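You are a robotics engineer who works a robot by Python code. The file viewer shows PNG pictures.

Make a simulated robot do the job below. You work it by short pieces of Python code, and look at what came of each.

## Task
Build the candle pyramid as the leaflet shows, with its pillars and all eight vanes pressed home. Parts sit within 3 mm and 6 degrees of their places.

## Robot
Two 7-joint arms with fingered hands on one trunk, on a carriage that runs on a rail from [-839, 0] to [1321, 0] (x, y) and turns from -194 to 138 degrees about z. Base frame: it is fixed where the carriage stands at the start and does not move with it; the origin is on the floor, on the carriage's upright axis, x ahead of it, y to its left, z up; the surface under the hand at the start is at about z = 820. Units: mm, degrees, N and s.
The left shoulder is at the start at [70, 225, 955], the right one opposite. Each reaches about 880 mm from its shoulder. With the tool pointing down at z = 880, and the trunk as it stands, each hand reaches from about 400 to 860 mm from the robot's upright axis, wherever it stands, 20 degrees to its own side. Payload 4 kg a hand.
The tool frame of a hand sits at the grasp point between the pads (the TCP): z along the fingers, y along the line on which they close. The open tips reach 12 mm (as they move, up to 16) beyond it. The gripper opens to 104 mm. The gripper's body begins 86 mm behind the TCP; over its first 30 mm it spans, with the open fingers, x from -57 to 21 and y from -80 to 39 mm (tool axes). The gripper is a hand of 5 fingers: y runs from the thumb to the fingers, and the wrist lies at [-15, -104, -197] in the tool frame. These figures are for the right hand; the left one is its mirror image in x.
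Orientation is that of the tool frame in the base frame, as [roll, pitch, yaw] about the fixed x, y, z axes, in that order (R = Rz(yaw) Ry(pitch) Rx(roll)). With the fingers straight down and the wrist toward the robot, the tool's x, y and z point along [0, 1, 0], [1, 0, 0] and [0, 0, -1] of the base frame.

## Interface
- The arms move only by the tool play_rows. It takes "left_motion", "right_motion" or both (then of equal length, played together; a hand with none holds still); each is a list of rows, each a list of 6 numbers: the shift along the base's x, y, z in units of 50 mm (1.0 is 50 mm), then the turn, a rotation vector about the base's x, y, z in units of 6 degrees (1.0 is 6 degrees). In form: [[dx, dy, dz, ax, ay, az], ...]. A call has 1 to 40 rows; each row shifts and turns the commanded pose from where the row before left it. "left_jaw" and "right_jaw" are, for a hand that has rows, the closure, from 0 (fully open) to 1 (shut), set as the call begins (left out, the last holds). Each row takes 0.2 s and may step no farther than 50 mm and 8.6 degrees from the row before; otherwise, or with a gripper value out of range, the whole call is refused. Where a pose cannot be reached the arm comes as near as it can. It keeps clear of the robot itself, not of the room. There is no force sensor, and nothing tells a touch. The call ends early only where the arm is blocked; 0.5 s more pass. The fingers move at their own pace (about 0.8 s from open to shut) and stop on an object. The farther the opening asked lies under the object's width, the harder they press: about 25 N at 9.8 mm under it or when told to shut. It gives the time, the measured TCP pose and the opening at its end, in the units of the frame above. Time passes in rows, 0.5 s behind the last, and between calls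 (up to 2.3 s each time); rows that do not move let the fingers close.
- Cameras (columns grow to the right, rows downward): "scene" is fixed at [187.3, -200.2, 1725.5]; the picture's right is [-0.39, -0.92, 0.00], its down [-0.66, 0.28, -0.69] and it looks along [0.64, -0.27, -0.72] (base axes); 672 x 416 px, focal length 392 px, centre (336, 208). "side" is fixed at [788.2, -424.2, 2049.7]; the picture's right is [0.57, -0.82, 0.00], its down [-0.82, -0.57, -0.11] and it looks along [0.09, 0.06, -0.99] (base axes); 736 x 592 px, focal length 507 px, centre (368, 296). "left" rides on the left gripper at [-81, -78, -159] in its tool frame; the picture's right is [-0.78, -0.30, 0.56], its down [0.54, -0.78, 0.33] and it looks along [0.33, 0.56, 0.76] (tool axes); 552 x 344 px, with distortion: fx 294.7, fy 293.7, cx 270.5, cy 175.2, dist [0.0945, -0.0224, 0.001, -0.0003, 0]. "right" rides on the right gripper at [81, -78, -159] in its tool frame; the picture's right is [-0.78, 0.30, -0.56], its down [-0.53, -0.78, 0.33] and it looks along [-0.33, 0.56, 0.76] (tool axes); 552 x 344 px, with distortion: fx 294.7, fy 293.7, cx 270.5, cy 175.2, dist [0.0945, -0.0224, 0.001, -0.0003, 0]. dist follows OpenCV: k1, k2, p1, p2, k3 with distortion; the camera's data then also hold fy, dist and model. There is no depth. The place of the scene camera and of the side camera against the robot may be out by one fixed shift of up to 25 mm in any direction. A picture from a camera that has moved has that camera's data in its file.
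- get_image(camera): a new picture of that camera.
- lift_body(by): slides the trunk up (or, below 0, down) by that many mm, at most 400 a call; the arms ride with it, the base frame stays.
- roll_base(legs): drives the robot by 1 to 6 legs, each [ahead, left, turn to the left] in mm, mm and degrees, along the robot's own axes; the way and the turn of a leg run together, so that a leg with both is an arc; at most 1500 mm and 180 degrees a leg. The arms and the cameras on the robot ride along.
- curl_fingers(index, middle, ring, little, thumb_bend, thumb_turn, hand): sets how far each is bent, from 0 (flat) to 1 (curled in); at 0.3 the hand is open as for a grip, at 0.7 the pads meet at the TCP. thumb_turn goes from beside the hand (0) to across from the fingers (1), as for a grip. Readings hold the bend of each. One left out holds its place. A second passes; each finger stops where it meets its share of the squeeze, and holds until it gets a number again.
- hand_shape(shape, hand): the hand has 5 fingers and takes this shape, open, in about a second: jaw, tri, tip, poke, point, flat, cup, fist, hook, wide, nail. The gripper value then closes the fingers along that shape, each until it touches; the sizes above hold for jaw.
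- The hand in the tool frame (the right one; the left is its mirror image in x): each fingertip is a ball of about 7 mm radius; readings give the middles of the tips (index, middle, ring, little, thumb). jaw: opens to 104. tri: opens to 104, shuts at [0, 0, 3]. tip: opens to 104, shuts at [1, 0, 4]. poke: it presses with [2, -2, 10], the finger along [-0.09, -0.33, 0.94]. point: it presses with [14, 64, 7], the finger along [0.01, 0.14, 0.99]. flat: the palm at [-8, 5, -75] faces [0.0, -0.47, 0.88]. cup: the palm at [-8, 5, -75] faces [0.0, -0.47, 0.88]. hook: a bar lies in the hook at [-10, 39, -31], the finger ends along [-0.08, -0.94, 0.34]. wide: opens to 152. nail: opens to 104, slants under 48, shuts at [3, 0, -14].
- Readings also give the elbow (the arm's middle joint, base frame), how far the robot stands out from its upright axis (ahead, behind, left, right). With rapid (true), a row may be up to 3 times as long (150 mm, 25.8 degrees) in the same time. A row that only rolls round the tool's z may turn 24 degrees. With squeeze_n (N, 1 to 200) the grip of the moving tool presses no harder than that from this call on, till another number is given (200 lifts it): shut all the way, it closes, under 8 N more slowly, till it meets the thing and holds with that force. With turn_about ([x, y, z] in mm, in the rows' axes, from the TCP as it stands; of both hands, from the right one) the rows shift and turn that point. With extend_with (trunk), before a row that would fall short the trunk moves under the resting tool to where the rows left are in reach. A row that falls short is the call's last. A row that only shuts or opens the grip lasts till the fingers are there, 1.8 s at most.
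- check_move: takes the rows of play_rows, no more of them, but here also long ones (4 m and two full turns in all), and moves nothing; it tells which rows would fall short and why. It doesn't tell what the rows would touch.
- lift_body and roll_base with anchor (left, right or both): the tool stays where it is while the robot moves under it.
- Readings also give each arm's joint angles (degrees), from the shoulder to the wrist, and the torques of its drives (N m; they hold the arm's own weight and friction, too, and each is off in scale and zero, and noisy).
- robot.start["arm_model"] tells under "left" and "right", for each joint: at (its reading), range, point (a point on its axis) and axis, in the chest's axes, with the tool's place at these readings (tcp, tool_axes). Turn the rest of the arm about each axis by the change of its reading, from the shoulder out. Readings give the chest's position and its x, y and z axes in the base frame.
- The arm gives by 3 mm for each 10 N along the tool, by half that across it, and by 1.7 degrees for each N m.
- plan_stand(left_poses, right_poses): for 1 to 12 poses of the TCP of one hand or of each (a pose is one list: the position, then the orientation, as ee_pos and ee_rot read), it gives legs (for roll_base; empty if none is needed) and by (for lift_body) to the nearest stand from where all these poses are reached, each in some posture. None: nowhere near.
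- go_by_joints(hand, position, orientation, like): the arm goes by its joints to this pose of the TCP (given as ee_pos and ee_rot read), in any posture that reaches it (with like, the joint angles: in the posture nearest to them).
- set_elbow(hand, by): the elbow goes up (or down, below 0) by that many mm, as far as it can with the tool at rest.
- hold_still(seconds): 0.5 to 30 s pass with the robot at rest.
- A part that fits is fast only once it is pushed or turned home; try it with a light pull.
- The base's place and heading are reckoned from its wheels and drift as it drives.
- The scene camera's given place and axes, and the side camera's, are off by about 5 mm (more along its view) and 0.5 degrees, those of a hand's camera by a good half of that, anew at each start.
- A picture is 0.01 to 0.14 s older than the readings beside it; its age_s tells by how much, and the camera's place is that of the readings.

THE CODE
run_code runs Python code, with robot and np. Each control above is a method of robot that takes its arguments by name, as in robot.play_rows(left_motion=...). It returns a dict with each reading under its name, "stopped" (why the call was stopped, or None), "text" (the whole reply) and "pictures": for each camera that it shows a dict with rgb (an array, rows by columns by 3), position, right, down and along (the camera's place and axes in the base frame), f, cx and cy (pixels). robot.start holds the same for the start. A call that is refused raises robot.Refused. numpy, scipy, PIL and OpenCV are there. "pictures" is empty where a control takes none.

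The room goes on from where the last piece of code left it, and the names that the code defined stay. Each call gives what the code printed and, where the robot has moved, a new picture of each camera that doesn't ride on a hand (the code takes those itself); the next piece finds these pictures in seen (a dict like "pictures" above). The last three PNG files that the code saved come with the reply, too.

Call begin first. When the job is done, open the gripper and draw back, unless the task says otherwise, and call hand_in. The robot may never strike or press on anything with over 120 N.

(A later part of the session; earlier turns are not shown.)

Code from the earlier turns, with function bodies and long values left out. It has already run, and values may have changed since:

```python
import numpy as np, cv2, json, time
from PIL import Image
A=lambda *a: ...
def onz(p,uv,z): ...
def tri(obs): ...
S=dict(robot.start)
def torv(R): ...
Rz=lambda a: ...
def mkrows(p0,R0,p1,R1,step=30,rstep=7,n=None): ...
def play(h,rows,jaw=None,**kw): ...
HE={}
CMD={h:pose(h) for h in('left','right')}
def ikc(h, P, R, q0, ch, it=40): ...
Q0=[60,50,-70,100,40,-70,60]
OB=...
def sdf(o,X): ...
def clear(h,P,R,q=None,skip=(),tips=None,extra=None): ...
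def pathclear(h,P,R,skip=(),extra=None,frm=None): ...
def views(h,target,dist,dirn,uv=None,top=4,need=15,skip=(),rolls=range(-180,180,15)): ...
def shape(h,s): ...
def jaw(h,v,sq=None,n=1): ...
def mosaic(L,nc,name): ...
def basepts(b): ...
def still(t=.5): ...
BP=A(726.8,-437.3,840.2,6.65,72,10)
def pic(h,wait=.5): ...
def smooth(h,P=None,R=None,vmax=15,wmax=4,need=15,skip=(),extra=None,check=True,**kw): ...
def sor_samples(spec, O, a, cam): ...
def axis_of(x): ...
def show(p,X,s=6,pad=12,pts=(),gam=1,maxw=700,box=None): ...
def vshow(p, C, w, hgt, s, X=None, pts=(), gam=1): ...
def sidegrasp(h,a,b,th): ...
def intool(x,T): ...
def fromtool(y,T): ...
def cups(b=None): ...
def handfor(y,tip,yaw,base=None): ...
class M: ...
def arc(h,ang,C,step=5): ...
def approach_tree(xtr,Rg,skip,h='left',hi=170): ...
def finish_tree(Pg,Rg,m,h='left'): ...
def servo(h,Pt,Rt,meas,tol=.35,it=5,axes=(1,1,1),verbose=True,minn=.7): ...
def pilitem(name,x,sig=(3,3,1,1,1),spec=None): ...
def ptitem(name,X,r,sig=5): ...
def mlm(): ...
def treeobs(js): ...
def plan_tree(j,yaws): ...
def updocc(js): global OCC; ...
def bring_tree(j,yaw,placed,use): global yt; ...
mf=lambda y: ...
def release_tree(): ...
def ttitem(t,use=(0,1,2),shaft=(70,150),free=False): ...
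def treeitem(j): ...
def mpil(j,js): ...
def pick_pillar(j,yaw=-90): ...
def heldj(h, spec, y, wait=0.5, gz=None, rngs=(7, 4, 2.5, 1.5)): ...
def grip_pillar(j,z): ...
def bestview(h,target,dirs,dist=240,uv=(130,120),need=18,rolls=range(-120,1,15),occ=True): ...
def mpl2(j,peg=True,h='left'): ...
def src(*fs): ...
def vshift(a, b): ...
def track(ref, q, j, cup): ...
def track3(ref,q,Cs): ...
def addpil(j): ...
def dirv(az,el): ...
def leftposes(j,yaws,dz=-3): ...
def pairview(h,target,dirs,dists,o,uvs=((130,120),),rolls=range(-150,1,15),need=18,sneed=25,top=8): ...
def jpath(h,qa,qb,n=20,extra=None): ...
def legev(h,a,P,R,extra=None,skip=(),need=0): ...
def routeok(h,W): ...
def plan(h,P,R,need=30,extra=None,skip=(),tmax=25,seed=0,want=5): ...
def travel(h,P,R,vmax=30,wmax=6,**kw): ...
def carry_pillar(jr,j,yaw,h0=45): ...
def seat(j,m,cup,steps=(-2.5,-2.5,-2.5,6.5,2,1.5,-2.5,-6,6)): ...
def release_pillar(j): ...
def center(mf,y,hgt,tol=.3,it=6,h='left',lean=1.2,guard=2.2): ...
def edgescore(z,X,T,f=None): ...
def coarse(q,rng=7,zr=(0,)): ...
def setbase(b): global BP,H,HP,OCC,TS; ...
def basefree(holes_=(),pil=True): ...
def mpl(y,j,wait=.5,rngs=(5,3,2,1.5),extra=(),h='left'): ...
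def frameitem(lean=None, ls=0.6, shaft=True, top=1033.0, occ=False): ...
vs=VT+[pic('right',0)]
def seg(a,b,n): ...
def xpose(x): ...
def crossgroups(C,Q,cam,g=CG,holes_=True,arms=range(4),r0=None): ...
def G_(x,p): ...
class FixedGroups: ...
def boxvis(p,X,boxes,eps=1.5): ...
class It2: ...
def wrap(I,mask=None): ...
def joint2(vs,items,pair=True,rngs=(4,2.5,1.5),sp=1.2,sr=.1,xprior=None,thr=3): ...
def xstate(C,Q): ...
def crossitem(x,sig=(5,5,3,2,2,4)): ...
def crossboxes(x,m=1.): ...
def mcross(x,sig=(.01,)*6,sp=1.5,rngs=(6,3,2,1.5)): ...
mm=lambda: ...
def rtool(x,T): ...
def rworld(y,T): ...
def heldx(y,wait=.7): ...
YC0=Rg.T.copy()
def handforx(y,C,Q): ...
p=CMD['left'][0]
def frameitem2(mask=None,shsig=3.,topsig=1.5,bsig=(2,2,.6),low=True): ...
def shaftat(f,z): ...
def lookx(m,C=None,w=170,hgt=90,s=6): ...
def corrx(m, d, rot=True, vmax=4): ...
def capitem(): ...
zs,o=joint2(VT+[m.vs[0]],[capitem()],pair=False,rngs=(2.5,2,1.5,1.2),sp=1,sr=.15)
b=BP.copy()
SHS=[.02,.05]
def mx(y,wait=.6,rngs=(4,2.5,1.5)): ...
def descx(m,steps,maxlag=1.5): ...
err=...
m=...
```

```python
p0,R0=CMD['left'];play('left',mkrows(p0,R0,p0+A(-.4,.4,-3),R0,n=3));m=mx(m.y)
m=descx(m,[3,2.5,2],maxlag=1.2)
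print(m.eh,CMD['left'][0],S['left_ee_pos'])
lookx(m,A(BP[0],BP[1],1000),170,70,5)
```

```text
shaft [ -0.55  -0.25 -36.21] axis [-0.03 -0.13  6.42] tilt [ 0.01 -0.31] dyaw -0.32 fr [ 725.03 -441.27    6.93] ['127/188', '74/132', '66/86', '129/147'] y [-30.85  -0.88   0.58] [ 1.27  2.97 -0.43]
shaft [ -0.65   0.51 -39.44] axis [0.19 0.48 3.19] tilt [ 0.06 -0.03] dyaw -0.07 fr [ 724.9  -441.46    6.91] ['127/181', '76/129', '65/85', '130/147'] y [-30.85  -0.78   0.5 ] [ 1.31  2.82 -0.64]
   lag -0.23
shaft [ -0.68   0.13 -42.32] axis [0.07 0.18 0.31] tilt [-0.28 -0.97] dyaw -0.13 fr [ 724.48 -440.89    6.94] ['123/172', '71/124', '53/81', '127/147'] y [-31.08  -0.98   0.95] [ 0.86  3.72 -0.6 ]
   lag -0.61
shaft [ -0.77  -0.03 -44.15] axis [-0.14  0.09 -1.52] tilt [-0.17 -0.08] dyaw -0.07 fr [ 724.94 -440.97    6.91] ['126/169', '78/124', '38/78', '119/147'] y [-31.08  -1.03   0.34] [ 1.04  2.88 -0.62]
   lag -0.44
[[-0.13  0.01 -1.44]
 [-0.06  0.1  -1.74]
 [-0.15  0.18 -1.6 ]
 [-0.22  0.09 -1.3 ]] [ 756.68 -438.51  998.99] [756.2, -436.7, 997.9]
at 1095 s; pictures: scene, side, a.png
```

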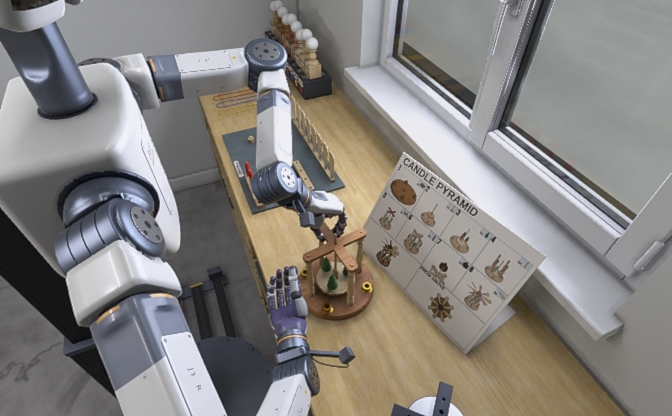

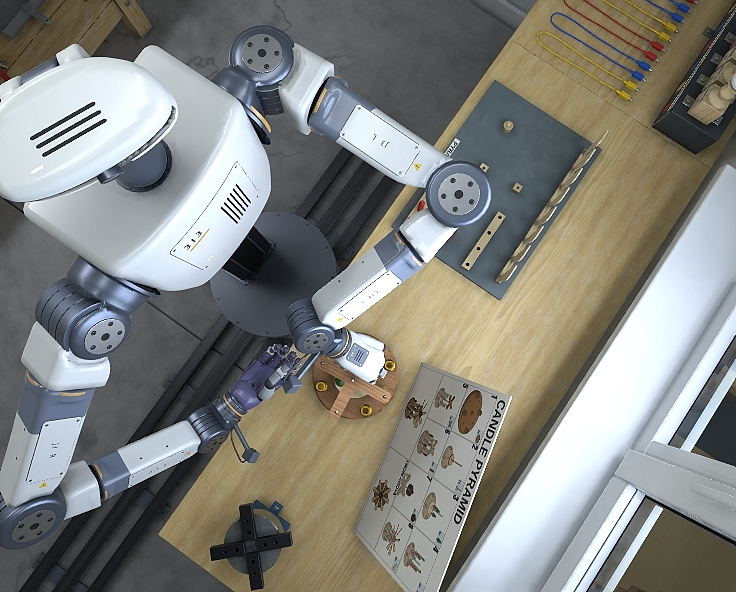

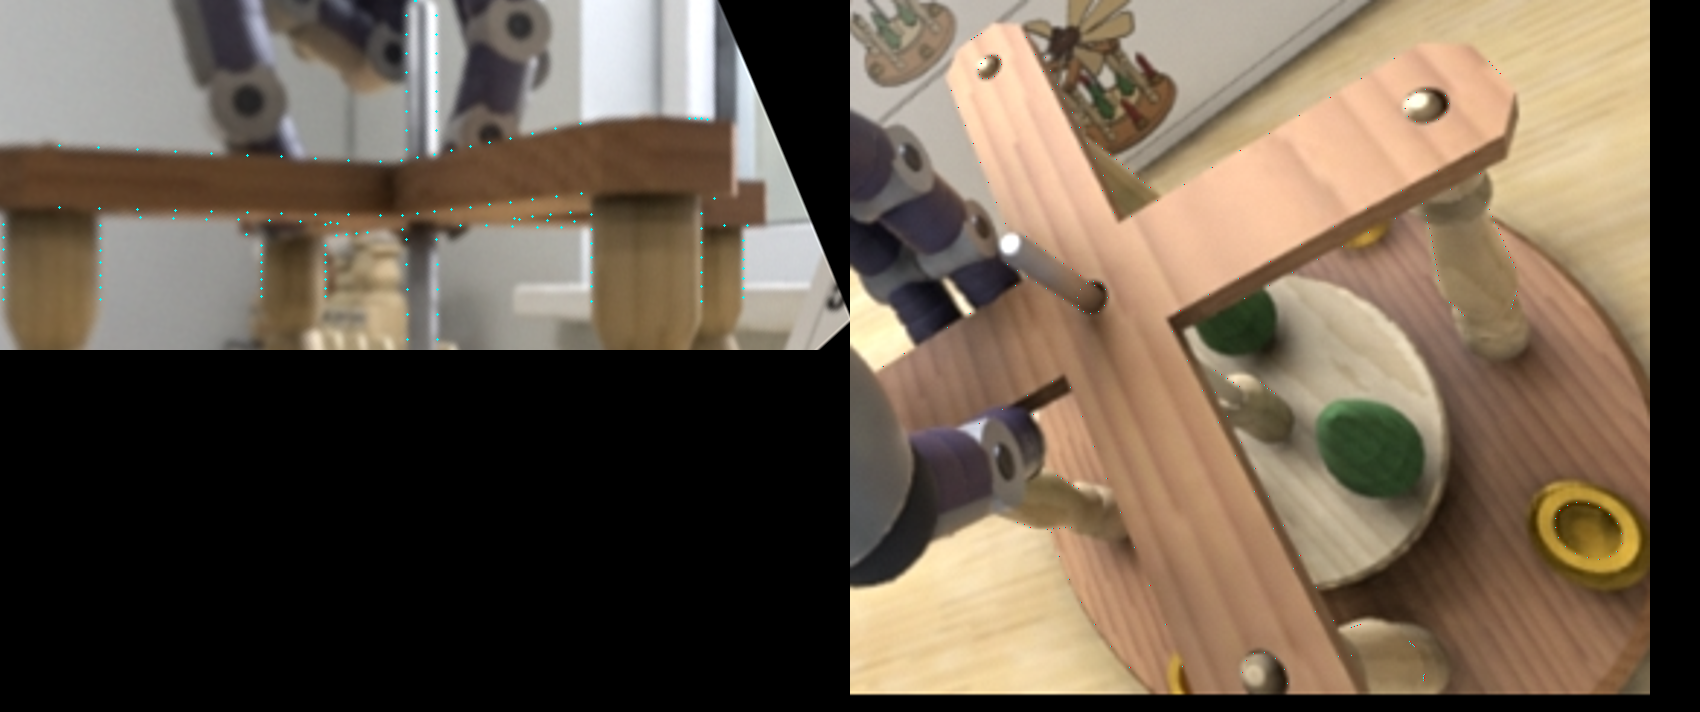

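```python
m=descx(m,[2,2],maxlag=9);print(m.eh[:,2],S['left_joint torques'])
p0,R0=CMD['left'];play('left',mkrows(p0,R0,p0+A(0,0,3.5),R0,n=3));m=mx(m.y)
jaw('left',.68,sq=7);jaw('left',.58);still(.3)
xw=m.x.copy()
p=CMD['left'][0];smooth('left',p+A(0,0,60),check=False,vmax=8)
still(.6);vs=[pic(c,0) for c in('right','left')]
vs,o=joint2(vs,[frameitem2(lambda z,X,s:boxvis(z,X,crossboxes(s['c'],1.5),.5),shsig=.5,topsig=.05),crossitem(xw,(3,3,3,2,2,2))],rngs=(4,2.5,1.5),sp=1.2,sr=.15)
print(o['c'],o['fr'],o['inl']);m.vs=vs;m.o=o;lookx(m,A(BP[0],BP[1],1000),170,70,5)
```

```text
shaft [ -1.02   0.27 -44.1 ] axis [-0.24  0.26 -1.47] tilt [-0.15 -0.06] dyaw -0.09 fr [ 725.01 -441.01    6.94] ['121/167', '69/123', '53/79', '121/147'] y [-31.08  -1.    -0.01] [ 1.16  2.83 -0.61]
   lag 2.05
shaft [ -0.96   0.22 -44.24] axis [-0.11  0.16 -1.61] tilt [-0.14 -0.01] dyaw -0.05 fr [ 724.68 -440.91    6.95] ['124/168', '68/121', '51/78', '124/146'] y [-31.04  -1.    -0.34] [ 1.25  2.94 -0.64]
   lag 3.91
[-1.61 -1.78 -1.6  -1.43] [14.14, -0.47, 3.6, 0.55, -0.19, 0.06, -0.04]
shaft [ -0.99   0.14 -43.98] axis [-0.17  0.2  -1.35] tilt [-0.2 -0. ] dyaw -0.03 fr [ 725.08 -441.48    6.93] ['125/167', '68/124', '54/80', '120/146'] y [-31.    -1.09   0.19] [ 1.12  2.82 -0.69]
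Traceback (most recent call last):
  File "code166", line 3, in <module>
    jaw('left',.68,sq=7);jaw('left',.58);still(.3)
                                         ~~~~~^^^^
  File "code28", line 16, in still
    def still(t=.5): return upd(robot.hold_still(seconds=t))
                                ~~~~~~~~~~~~~~~~^^^^^^^^^^^
Refused: 0.3 is not a number from 0.5 to 30
at 1101 s; pictures: scene, side
```

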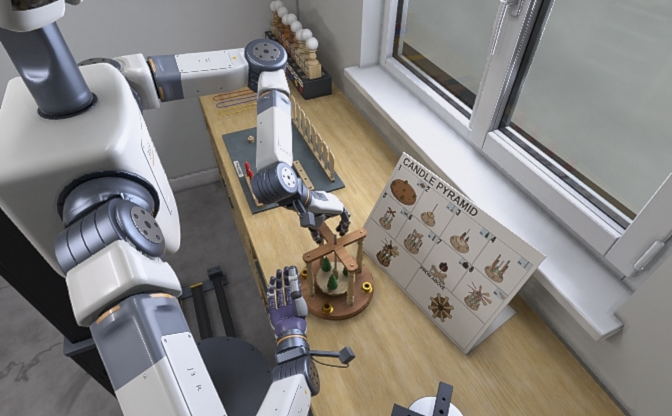

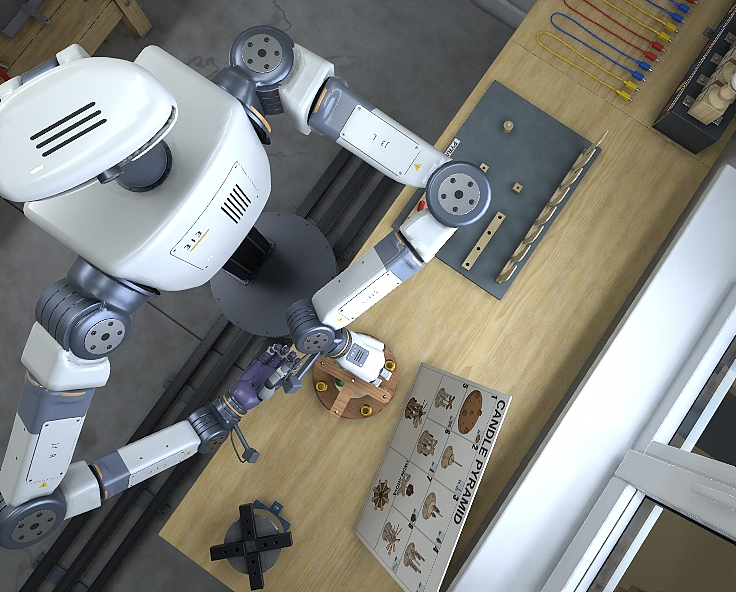

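```python
xw=m.x.copy();print(S['left_finger_gap'])
p=CMD['left'][0];smooth('left',p+A(0,0,60),check=False,vmax=8)
still(.6);vs=[pic(c,0) for c in('right','left')]
vs,o=joint2(vs,[frameitem2(lambda z,X,s:boxvis(z,X,crossboxes(s['c'],1.5),.5),shsig=.5,topsig=.05),crossitem(xw,(3,3,3,2,2,2))],rngs=(4,2.5,1.5),sp=1.2,sr=.15)
print(o['c'],o['fr'],o['inl']);m.vs=vs;m.o=o;lookx(m,A(BP[0],BP[1],1000),170,70,5)
```

```text
42.7
[ 724.24 -440.65 1000.7    -0.32   -0.14  -83.19] [ 724.77 -441.08    6.88    0.17    0.15 1034.83] {'r0fr': '125/171', 'l1fr': '104/142', 'r0c': '55/87', 'l1c': '131/164'}
at 1104 s; pictures: scene, side, a.png
```

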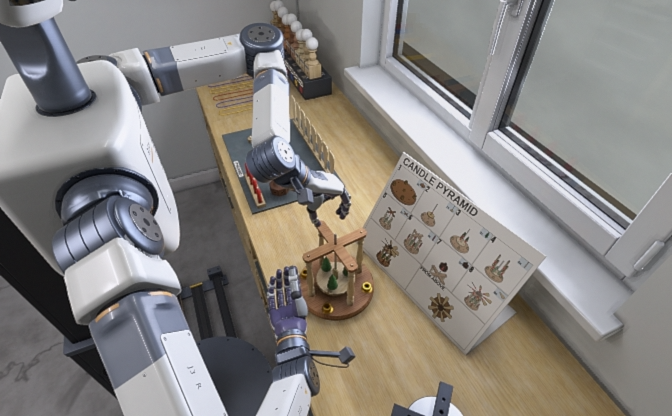

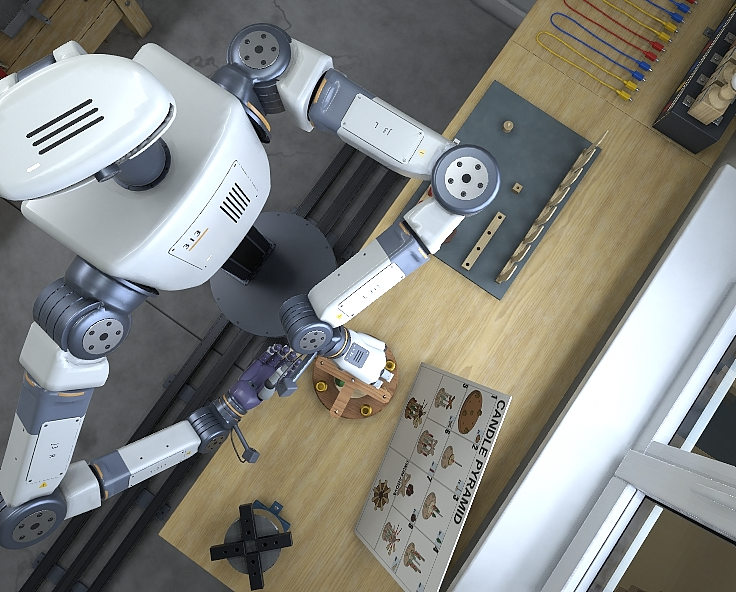

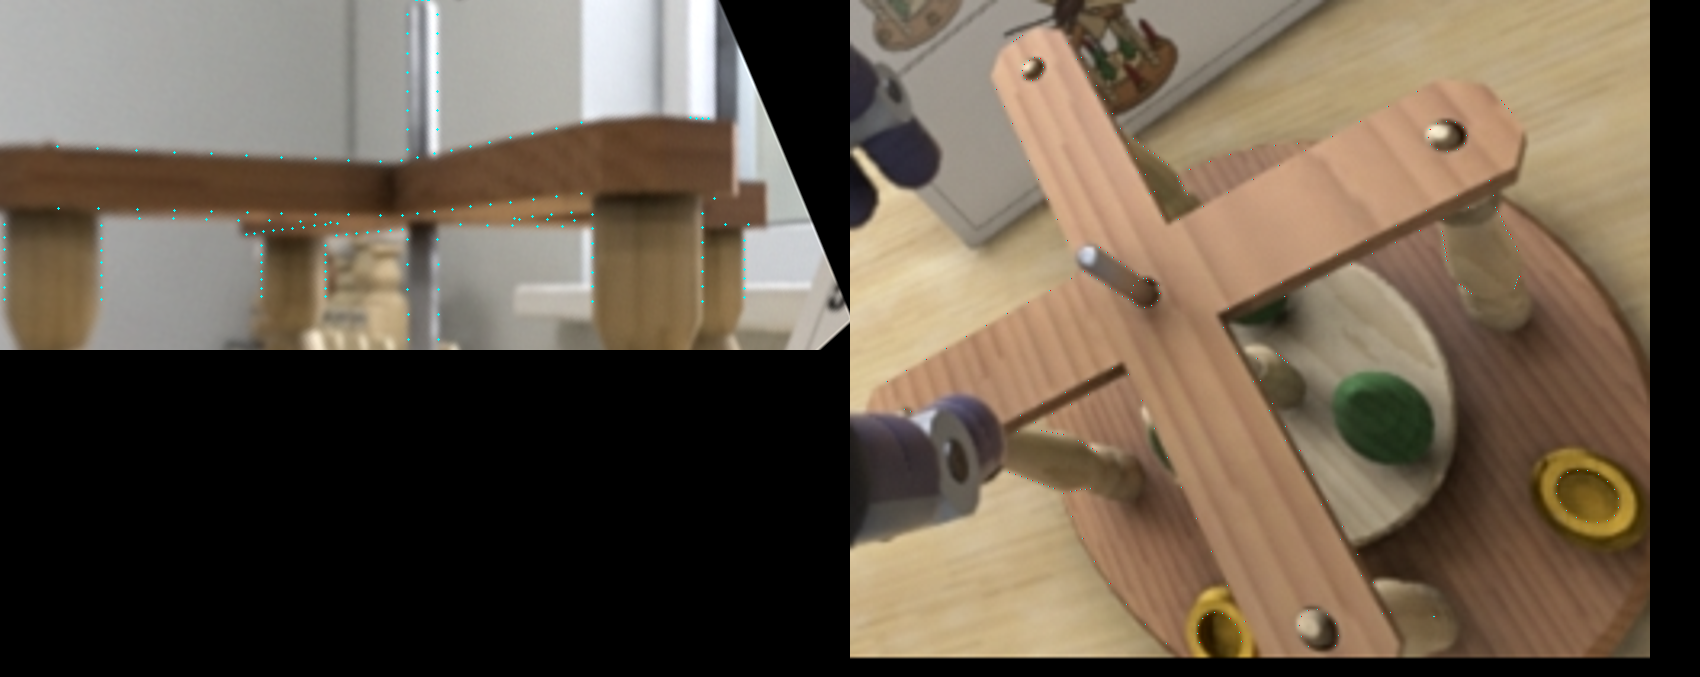

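```python
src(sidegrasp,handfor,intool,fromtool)
b=BP.copy();b[[0,1,3]]=(725.0,-441.2,6.92);setbase(b);SH=A(.1,.15);XZ=1000.6
_sdf0=sdf
def sdf(o,X):
    if o[0]=='o':
        d=np.abs((X-o[1])@o[2])-o[3];return np.linalg.norm(np.maximum(d,0),axis=1)+np.minimum(d.max(1),0)
    return _sdf0(o,X)
def XS(): return np.r_[BP[0],BP[1],XZ,0,0,BP[3]]
def obcross():
    c=A(BP[0],BP[1],XZ-4);Q=Rz(BP[3]);OB['xa']=('o',c,Q,A(84,12,6.));OB['xb']=('o',c,Q,A(12,84,6.))
_setbase0=setbase
def setbase(b): _setbase0(b);obcross()
obcross();OB['shaft']=('c',BP[0],BP[1],4,1035)
smooth('left',CMD['left'][0]+A(60,30,70),vmax=20,need=15)
CC=A(1168,-339,870);VK=[]
for az,el,dist in((125,50,230),(70,25,230)):
    L=views('left',CC,dist,dirv(az,el),uv=(400,130),need=25,rolls=range(-90,91,15),top=3)
    P,R=L[0][2:4]
    travel('left',P,R,need=30);VK.append(pic('left',.7))
mosaic([np.asarray(Image.fromarray(v['rgb']).resize((1104,688),Image.LANCZOS)) for v in VK],1,'a.png')
```

```text
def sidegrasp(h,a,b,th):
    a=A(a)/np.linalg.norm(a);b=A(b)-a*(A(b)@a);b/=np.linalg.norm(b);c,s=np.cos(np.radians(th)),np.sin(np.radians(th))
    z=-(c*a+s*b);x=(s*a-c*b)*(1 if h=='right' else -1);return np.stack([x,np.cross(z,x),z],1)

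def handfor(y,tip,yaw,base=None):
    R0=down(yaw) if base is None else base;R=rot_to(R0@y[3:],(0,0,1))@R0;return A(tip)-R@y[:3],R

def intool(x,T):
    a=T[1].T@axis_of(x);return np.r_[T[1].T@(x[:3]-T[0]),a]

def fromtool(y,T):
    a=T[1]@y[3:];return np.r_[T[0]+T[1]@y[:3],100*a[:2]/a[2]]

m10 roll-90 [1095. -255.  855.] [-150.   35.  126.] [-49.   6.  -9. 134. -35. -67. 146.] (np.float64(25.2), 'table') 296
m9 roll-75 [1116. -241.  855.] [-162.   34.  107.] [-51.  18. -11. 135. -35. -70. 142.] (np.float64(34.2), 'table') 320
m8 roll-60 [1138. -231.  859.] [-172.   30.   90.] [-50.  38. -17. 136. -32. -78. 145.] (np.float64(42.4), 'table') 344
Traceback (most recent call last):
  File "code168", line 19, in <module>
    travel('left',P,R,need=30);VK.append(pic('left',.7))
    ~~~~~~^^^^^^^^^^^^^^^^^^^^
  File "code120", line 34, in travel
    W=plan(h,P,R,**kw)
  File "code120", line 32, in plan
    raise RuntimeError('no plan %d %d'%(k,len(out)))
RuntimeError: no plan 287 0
at 1106 s; pictures: scene, side
```

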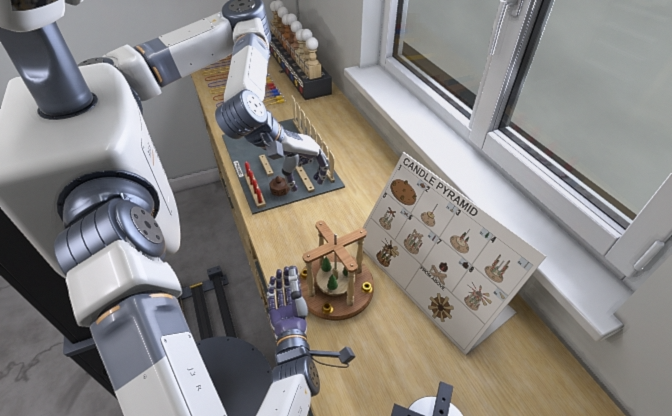

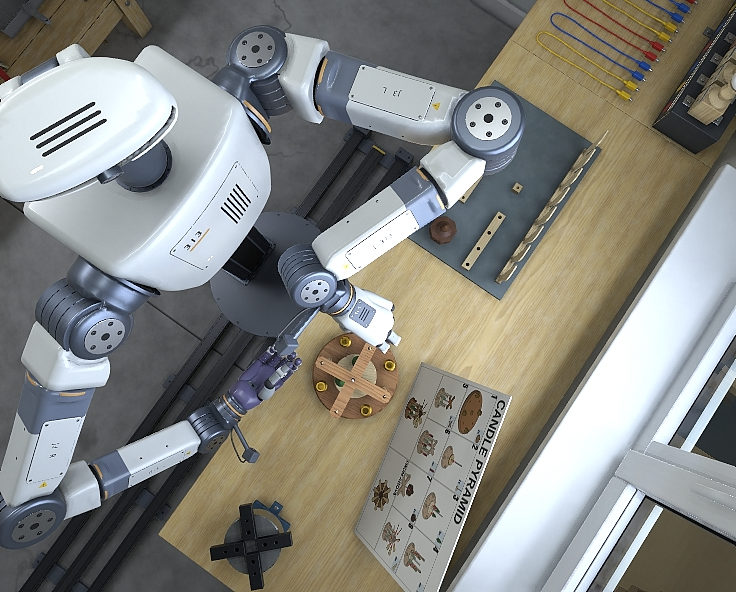

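```python
def autoview(h,target,dirs,dist=230,uv=None,rolls=range(-90,91,15),need=25,mmin=15,**kw):
    uv=((400,130) if h=='left' else (140,130)) if uv is None else uv;L=[]
    for az,el in dirs:
        for mg,roll,P,R,q,c,s in views(h,target,dist,dirv(az,el),uv=uv,need=need,rolls=rolls,top=0):
            if mg>mmin: L.append((np.linalg.norm(torv(R@CMD[h][1].T))-min(mg,30),az,el,roll,P,R,mg))
    L.sort(key=lambda o:o[0])
    for l in L[:4]:
        try: travel(h,l[4],l[5],need=need,tmax=8,**kw);print('view',l[1:4],round(l[6]));return pic(h,.7)
        except RuntimeError as e:
            if not str(e).startswith('no plan'): raise
            print(l[1:4],e)
    raise RuntimeError('no view %d'%len(L))
def big(L,name='a.png',s=2): mosaic([np.asarray(Image.fromarray(v['rgb']).resize((552*s,344*s),Image.LANCZOS)) for v in L],1,name)
VK=[autoview('left',CC,[(a,e) for a in(40,60,80) for e in(60,70)]),autoview('left',CC,[(a,e) for a in(25,40,55) for e in(25,32)])]
big(VK)
```

```text
(40, 60, -15) no plan 85 0
(60, 60, -75) no plan 100 0
plan 26 clear 26 [[960.0, -418.0, 1047.0], [1253.0, -380.0, 931.0]] [  98.   94. -130.  116.   73.  -33.  -19.]
left pos [1252.6 -379.5  931.5] rot [-169.8   -9.6  -42.8] gap 42.9 q [  90.   93. -124.  116.   72.  -31.  -17.] (np.float64(25.5), 'candles')
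view (60, 70, 15) 28
plan 50 clear 26 [[1172.0, -397.0, 958.0], [1241.0, -366.0, 950.0]] [  77.  101. -130.  110.   31.   31.  -17.]
left pos [1240.5 -365.3  952. ] rot [158.2 -38.9 -57.7] gap 43.4 q [  79.  101. -132.  110.   30.   30.  -17.] (np.float64(29.2), 'candles')
view (55, 32, 45) 34
at 1118 s; pictures: scene, side, a.png
```

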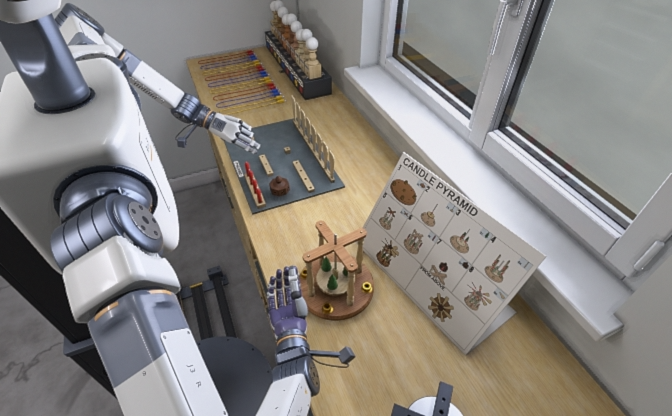

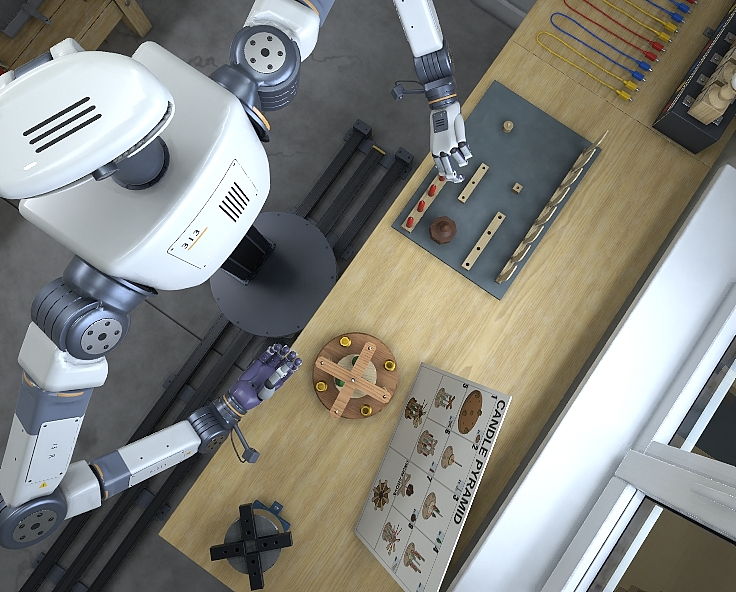

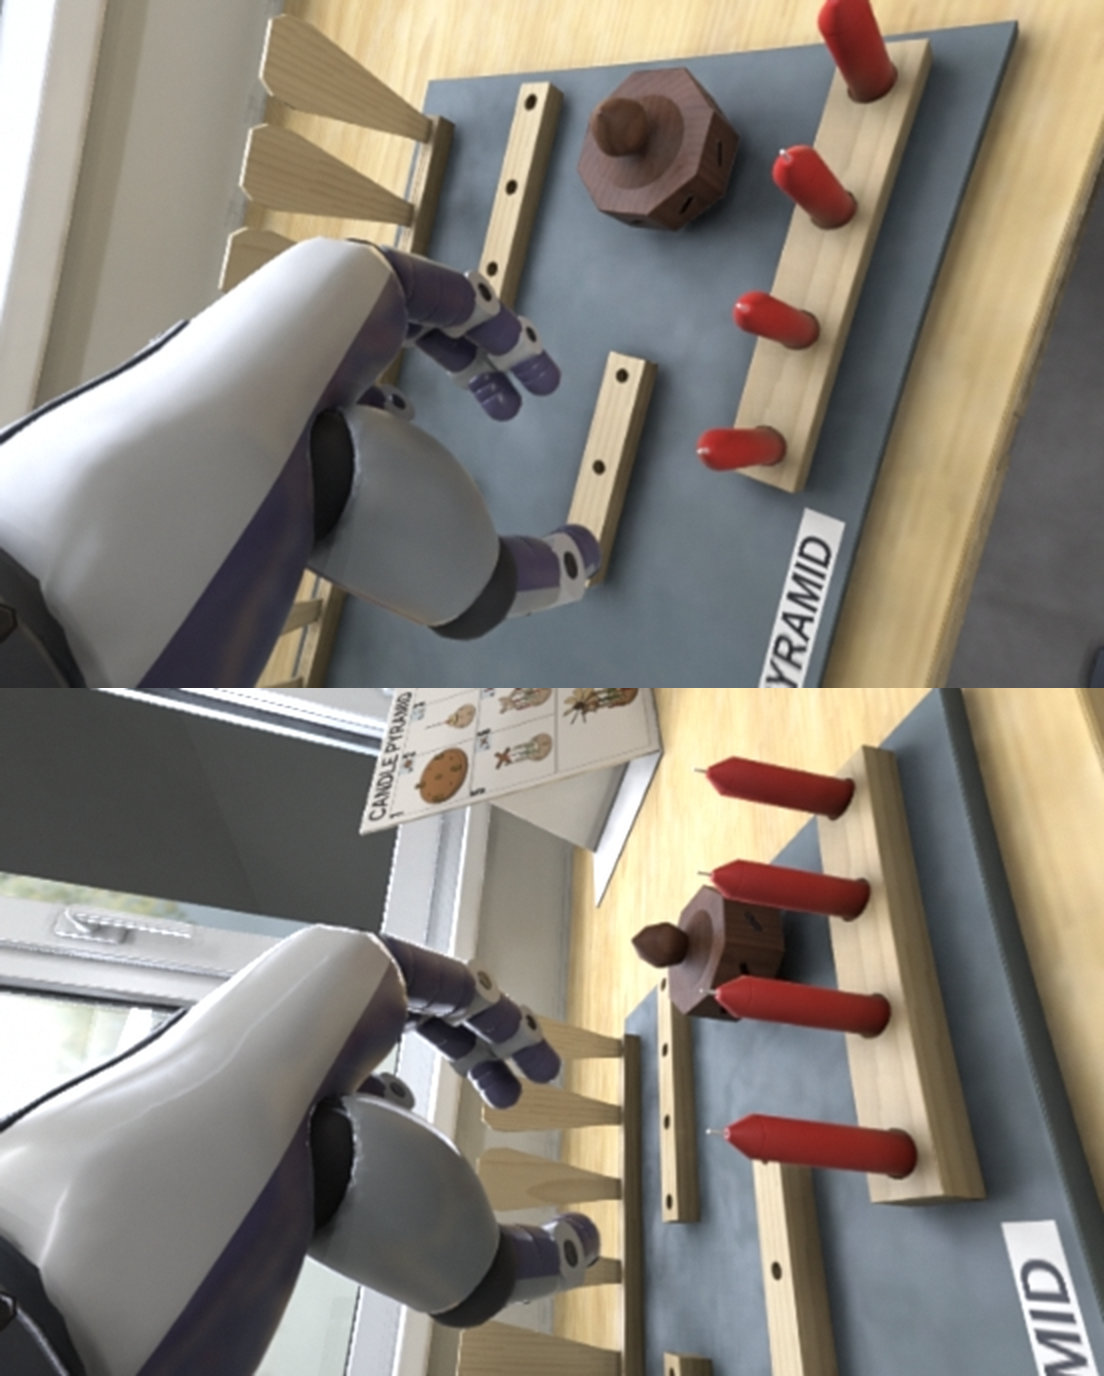

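```python
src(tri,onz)
uvA=[(865/2,85/2),(832/2,208/2),(797/2,330/2),(765/2,447/2)];uvB=[(840/2,(797-688)/2),(853/2,(898-688)/2),(872/2,(1015-688)/2),(897/2,(1152-688)/2)]
K0=A([onz(VK[1],u,841.4) for u in uvB]);print(K0,A([onz(VK[0],u,841.4) for u in uvA]))
def G_(x,p):
    return [sor_samples([('s',8,42,x[8],x[8],12)],A(x[2*j],x[2*j+1],841.4),A(0,0,1.),p['position']) for j in range(4)]
x0=np.r_[K0[:,:2].ravel(),6.5]
zs,o=joint2(VK,[It2('k',x0,G_,prior=lambda x:(x-x0)/5)],pair=False,rngs=(8,5,3,1.5),sp=.6);print(o['k'],o['inl'],o['D'])
KX=[np.r_[o['k'][2*j:2*j+2],841.4] for j in range(4)]
mosaic([vshow(zs[1],KX[j]+A(0,0,30),30,90,10,[KX[j]+A(0,0,s) for s in range(0,71,10)]) for j in range(4)],4,'a.png')
```

```text
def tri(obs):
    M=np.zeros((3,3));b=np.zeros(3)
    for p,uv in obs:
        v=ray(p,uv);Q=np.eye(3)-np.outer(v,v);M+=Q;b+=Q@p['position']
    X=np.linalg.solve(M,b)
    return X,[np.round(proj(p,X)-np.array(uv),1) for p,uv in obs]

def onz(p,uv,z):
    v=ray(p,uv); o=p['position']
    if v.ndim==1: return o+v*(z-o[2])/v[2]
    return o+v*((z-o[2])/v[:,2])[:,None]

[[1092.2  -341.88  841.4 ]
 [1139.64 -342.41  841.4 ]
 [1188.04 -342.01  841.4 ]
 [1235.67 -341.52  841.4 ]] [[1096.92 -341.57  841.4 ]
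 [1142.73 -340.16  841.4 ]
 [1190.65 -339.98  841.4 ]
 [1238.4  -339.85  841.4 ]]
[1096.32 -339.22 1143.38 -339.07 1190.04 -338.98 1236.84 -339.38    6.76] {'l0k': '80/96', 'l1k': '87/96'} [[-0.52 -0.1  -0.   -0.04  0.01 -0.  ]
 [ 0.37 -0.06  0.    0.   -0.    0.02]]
at 1118 s; pictures: a.png
```

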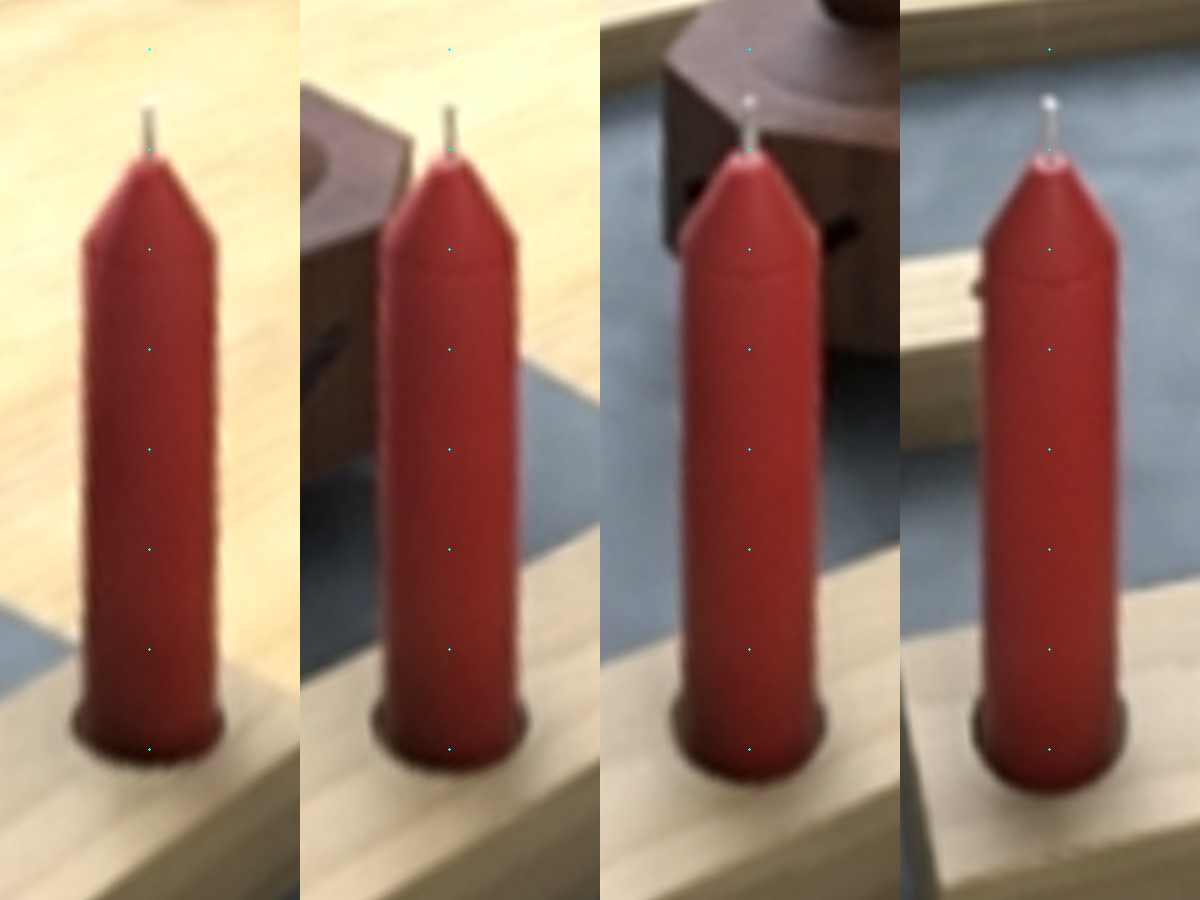

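```python
OB.pop('candles');OB['krack']=('b',(1078,-352,800),(1256,-326,845))
for j in range(4): OB['k%d'%j]=('c',KX[j][0],KX[j][1],7.5,906)
TIPS_L=A([[-8.8,21,4],[8.8,21,4],[24.9,-6.7,-54.9],[36.9,-7.5,-61.9],[0,-22,3]]);TIPS={'left':TIPS_L,'right':TIPS_L*A(-1,1,1)}
def hdir(a): return A(np.cos(np.radians(a)),np.sin(np.radians(a)),0)
def evalgrasp(h,G,R,skip=(),up=22,q0=None):
    P=A(G)-R@A(0,0,3.5);c=min(clear(h,P+A(0,0,dz),R,None,skip,TIPS[h]) for dz in(0,up))
    if c[0]<6: return None
    best=None
    for s in([Q0,S[h+'_joint angles']] if q0 is None else [q0]):
        q,mg=ikc(h,P,R,s,None,it=15)
        if best is None or mg>best[1]: best=(q,mg)
    q,mg=best
    if mg<5: return None
    c=min(clear(h,P+A(0,0,dz),R,q,skip,TIPS[h]) for dz in(0,up));return c,mg,q,P
RES={}
for h in('left','right'):
    for j in range(4):
        L=[]
        for th in(15,30,45,60):
            for az in range(0,360,15):
                R=sidegrasp(h,(0,0,1),hdir(az),th);r=evalgrasp(h,cups()[j]+A(0,0,35),R,skip=('cup%d'%j,))
                if r and r[0][0]>8: L.append((th,az)+r)
        RES[h,j]=L;L.sort(key=lambda l:-min(l[2][0],25)-min(l[3],25)*.7)
        print(h,j,len(L),[(l[0],l[1],float(l[2][0]),l[2][1],round(l[3])) for l in L[:7]])
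```

```text
left 0 16 [(60, 60, 22.9, 'P1', 31), (45, 60, 22.6, 'P1', 24), (60, 45, 21.4, 'P0', 36), (45, 45, 19.4, 'P0', 32), (60, 30, 16.1, 'P0', 32), (30, 45, 16.0, 'P0', 26), (30, 60, 21.1, 'P1', 17)]
left 1 0 []
left 2 1 [(15, 255, 10.9, 'xb', 9)]
left 3 14 [(45, 330, 22.6, 'P0', 54), (30, 330, 21.1, 'P0', 52), (60, 345, 17.6, 'P0', 54), (15, 330, 17.5, 'P0', 46), (30, 315, 16.0, 'P3', 51), (45, 345, 15.8, 'P0', 50), (45, 315, 15.2, 'leaf', 47)]
right 0 10 [(30, 45, 21.5, 'P1', 15), (15, 45, 17.5, 'P1', 20), (15, 30, 11.4, 'xa', 23), (30, 30, 14.0, 'P0', 16), (30, 60, 15.4, 'P1', 13), (45, 30, 16.4, 'P0', 8), (30, 15, 8.4, 'P0', 16)]
right 1 16 [(60, 135, 23.1, 'P1', 24), (60, 150, 21.1, 'P2', 26), (45, 135, 22.9, 'P2', 17), (60, 165, 15.6, 'P2', 30), (60, 120, 18.1, 'P1', 20), (45, 150, 19.0, 'P2', 18), (30, 135, 21.5, 'P2', 14)]
right 2 15 [(60, 225, 23.1, 'P2', 38), (45, 225, 22.9, 'P3', 50), (30, 225, 21.5, 'P3', 61), (45, 240, 19.0, 'P3', 39), (60, 210, 18.1, 'P2', 51), (15, 225, 17.5, 'P3', 49), (45, 210, 16.4, 'P2', 62)]
right 3 3 [(15, 315, 17.5, 'P0', 30), (15, 300, 11.4, 'xb', 37), (30, 285, 8.4, 'P3', 31)]
at 1118 s; pictures: none, as the robot has not moved
```

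```python
for h in('left','right'):
    for j in range(4):
        L=[]
        for th in(45,55):
            for az in range(0,360,15):
                R=sidegrasp(h,(0,0,1),hdir(az),th);r=evalgrasp(h,KX[j]*A(1,1,0)+A(0,0,879),R,skip=('k%d'%j,))
                if r and r[0][0]>6: L.append((th,az)+r)
        L.sort(key=lambda l:-min(l[2][0],20)-min(l[3],25)*.7)
        print(h,j,len(L),[(l[0],l[1],float(l[2][0]),l[2][1],round(l[3])) for l in L[:7]])
for h,j,th,az in(('left',0,50,55),('left',3,50,330),('right',1,50,142),('right',2,50,230)):
    R=sidegrasp(h,(0,0,1),hdir(az),th);r=evalgrasp(h,cups()[j]+A(0,0,35),R,skip=('cup%d'%j,));cam=r[3]+R@HE[h][0]-cups()[j];print(h,j,r[0],round(r[1]),r[2].round(),'cam',cam.round(),np.degrees(np.arctan2(cam[1],cam[0])).round())
```

```text
left 0 20 [(45, 240, 14.9, 'k1', 25), (45, 180, 19.8, 'hub', 17), (45, 165, 21.5, 'krack', 16), (45, 195, 16.8, 'hub', 19), (55, 180, 19.8, 'hub', 14), (45, 225, 13.9, 'hub', 22), (45, 150, 19.5, 'k1', 13)]
left 1 0 []
left 2 0 []
left 3 22 [(45, 0, 21.5, 'krack', 54), (45, 15, 20.9, 'krack', 45), (45, 30, 20.4, 'krack', 37), (45, 345, 21.7, 'krack', 62), (55, 0, 20.6, 'krack', 62), (55, 15, 20.1, 'krack', 53), (55, 330, 20.5, 'krack', 44)]
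right 0 9 [(55, 180, 20.5, 'krack', 25), (45, 180, 20.5, 'hub', 22), (45, 195, 17.0, 'hub', 26), (55, 165, 20.0, 'krack', 19), (55, 195, 15.7, 'hub', 28), (45, 165, 20.9, 'krack', 17), (45, 210, 11.0, 'hub', 27)]
right 1 0 []
right 2 0 []
right 3 0 []
left 0 (np.float64(22.5), 'P0') 29 [  1.  10. -71. 107. 126.  86. -38.] cam [-22. 105. 201.] 102.0
left 3 (np.float64(19.8), 'leaf') 52 [ 38.  29. -67.  81.  98. -33.   2.] cam [103.  32. 201.] 17.0
right 1 (np.float64(22.0), 'P2') 19 [-26.  39. -28. 125. -33. -39. 126.] cam [ -7. 108. 201.] 94.0
right 2 (np.float64(22.3), 'P3') 43 [ 40.  35. -52.  59. 116. -72. -36.] cam [-108.   -4.  201.] -178.0
at 1118 s; pictures: none, as the robot has not moved
```

```python
KR=6.7;KL=60.
KX=[np.r_[k[:2],892.-KL,0,0] for k in KX]
KSP=[('s',14,58,KR,KR,14),('s',61.5,67,5.8,2.6,3)]
def kitem(name,x,spec=None,sig=(3,3,1,2,2),prior=None,mask=None):
    x=A(x);spec=KSP if spec is None else spec
    return It2(name,x,lambda v,p:[sor_samples([e],v[:3],axis_of(v),p['position']) for e in(spec(p) if callable(spec) else spec)],prior=prior or(lambda v:(v-x)/A(sig)),mask=mask,sig=.25)
INRACK=[0,1,2,3]
def kocc(js): return [('c',KX[k][0],KX[k][1],KR,830,896) for k in js]
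def mrack(h,j,sp=1.5,free=False):
    its=[kitem('k%d'%k,KX[k],sig=((1.5,1.5,.05,1,1) if free else (.01,)*5)) for k in INRACK]
    for I in its: I.occ=kocc(INRACK)
    (z,),o=joint2([pic(h)],its,pair=False,sp=.5 if free else sp,sr=.1,rngs=(6,3,2,1.5));z['o']=o;z['n']=1;print(o['inl'],o['D'][0]);return z
def approach_candle(h,j,az,th=50,zg=879):
    Rg=sidegrasp(h,(0,0,1),hdir(az),th);G=A(KX[j][0],KX[j][1],zg);Pg=G-Rg@A(0,.3,3.5);back=-Rg[:,2]
    if S[h+'_shape']!='tri': shape(h,'tri')
    jaw(h,.68,sq=7)
    travel(h,Pg+back*55,Rg,need=14)
    z=mrack(h,j,free=True)
    for k in INRACK: print(k,z['o']['k%d'%k]-KX[k])
    KX[j]=z['o']['k%d'%j];G=KX[j][:3]+axis_of(KX[j])*(zg-KX[j][2]);Pg=G-Rg@A(0,.3,3.5);mm=lambda:mrack(h,j)
    print(pathclear(h,Pg,Rg,skip=('k%d'%j,)))
    smooth(h,Pg+back*24,check=False,vmax=8);z=servo(h,Pg+back*24,Rg,mm,tol=.9,it=3)
    smooth(h,CMD[h][0]-back*24,check=False,vmax=6);z=servo(h,Pg,Rg,mm,tol=.6,it=3)
    Image.fromarray(show(z,z['o']['X'][0]['k%d'%j],pad=70)).save('a.png');return z
z=approach_candle('left',3,15)
```

```text
left pos [1279.1 -326.4  916.4] rot [179.7  50.1  14.7] gap 33.7 q [  59.   94. -124.   94.   43.   39.   84.] (np.float64(30.9), 'k3')
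{'l0k0': '32/34', 'l0k1': '32/34', 'l0k2': '31/34', 'l0k3': '31/33'} [ 0.09 -0.3  -0.17 -0.03 -0.02  0.03]
0 [ 0.27  0.9  -0.    0.44  0.17]
1 [-0.3   0.65  0.    0.31 -0.3 ]
2 [-0.54  0.33  0.    0.16 -0.32]
3 [-0.22  0.85  0.    0.04 -0.13]
((np.float64(21.0), 'krack'), np.float64(532.6))
{'l0k0': '28/34', 'l0k1': '31/34', 'l0k2': '32/34', 'l0k3': '28/30'} [-0.45  0.14  0.09 -0.1   0.15  0.08]
servo 0 [ 0.28 -0.28  0.49] [ 0.29 -0.26 -0.03] 1
{'l0k0': '26/34', 'l0k1': '31/34', 'l0k2': '30/34', 'l0k3': '30/34'} [ 0.05  0.04 -0.8  -0.08  0.17  0.06]
servo 0 [0.64 0.05 0.56] [ 0.29 -0.24  0.01] 1
{'l0k0': '26/34', 'l0k1': '31/34', 'l0k2': '31/34', 'l0k3': '30/34'} [ 0.1   0.07 -0.78 -0.08  0.21  0.07]
servo 1 [0.51 0.08 0.49] [ 0.29 -0.27 -0.  ] 1
{'l0k0': '27/34', 'l0k1': '30/34', 'l0k2': '31/34', 'l0k3': '30/34'} [-0.49 -0.08 -1.55 -0.13  0.19  0.12]
servo 2 [ 0.53  0.08 -0.66] [ 0.28 -0.27 -0.02] 1
at 1132 s; pictures: scene, side, a.png
```

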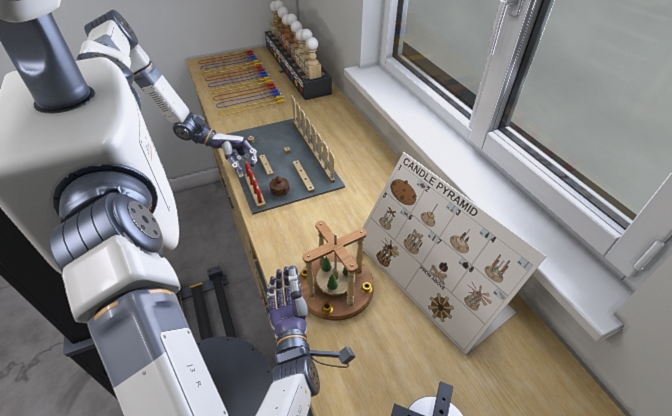

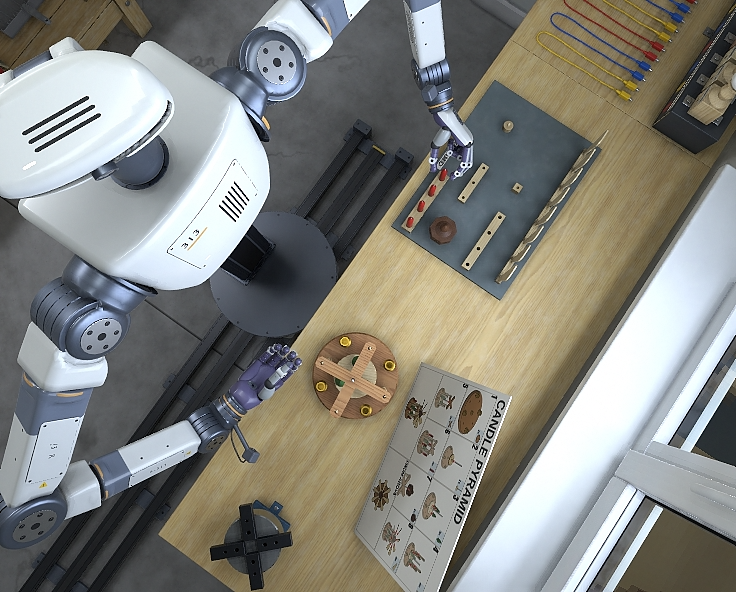

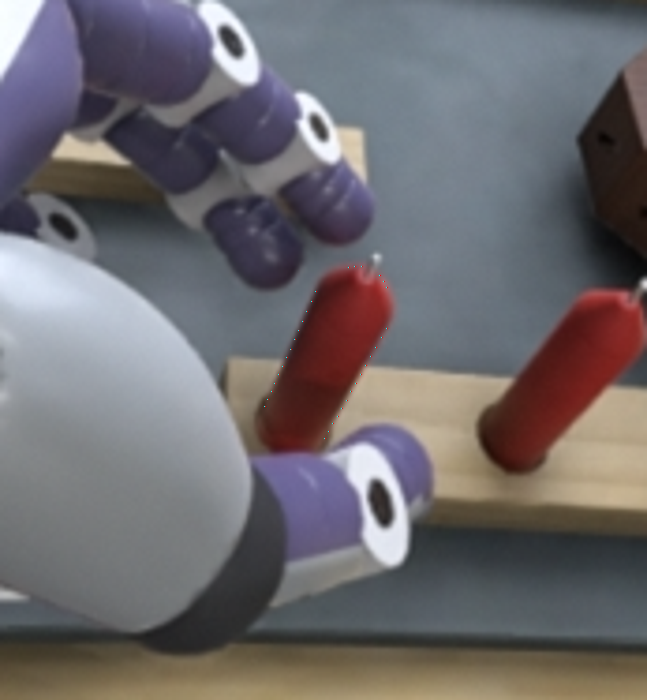

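```python
def heldk(h,y,wait=.7,spec=None):
    q=pic(h,wait);x0=fromtool(y,q['T']);T=q['T']
    def pr(x):
        v=intool(x,T);d=v[:3]-y[:3];g=v[:3]+v[3:]*47;g0=y[:3]+y[3:]*47;return np.r_[d@y[3:]/.5,(g-g0)/1.5,(v[3:]-y[3:])/.05]
    I=kitem('k',x0,spec,prior=pr);I.occ=[]
    (z,),o=joint2([q],[I],pair=False,sp=.001,sr=.0001,rngs=(5,3,2,1.5));y=intool(o['k'],z['T']);z['o']=o
    print(round(S['time'],1),y[:3],'grip pt',y[:3]+47*y[3:],'lean',o['k'][3:],o['inl'],S[h+'_finger_gap'],q['tips'][[0,1,4]].ravel());return y,z
def grip_candle(h,j,z,sq=10):
    y=intool(KX[j],z['T']);jaw(h,.82,sq=6);jaw(h,1,sq=6);still(.5);jaw(h,1,sq=sq);y,z=heldk(h,y,1)
    smooth(h,CMD[h][0]+A(0,0,26),check=False,vmax=4);INRACK.remove(j);OB.pop('k%d'%j)
    for k in range(2): y,z=heldk(h,y,1)
    Image.fromarray(show(z,z['o']['X'][0]['k'],pad=70,pts=[fromtool(y,z['T'])[:3]])).save('a.png');return y
yk=grip_candle('left',3,z)
```

```text
1137.0 [35.52  1.99 35.53] grip pt [0.46 0.15 4.29] lean [1.99 4.8 ] {'l0k': '18/19'} 7.6 [ -9.2  11.3   4.    9.3  10.8   3.9  -0.6 -12.1   3.2]
1140.5 [33.52  2.43 37.55] grip pt [0.2  0.48 4.45] lean [7.21 6.53] {'l0k': '14/18'} 7.5 [ -9.2  11.3   4.    9.    9.5   4.2  -0.6 -12.1   3.2]
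1141.5 [32.14  1.93 38.84] grip pt [-0.17  0.39  4.75] lean [10.37  6.47] {'l0k': '17/18'} 7.2 [ -9.2  11.3   4.    9.    9.5   4.2  -1.3 -12.1   3.5]
at 1141 s; pictures: scene, side, a.png
```

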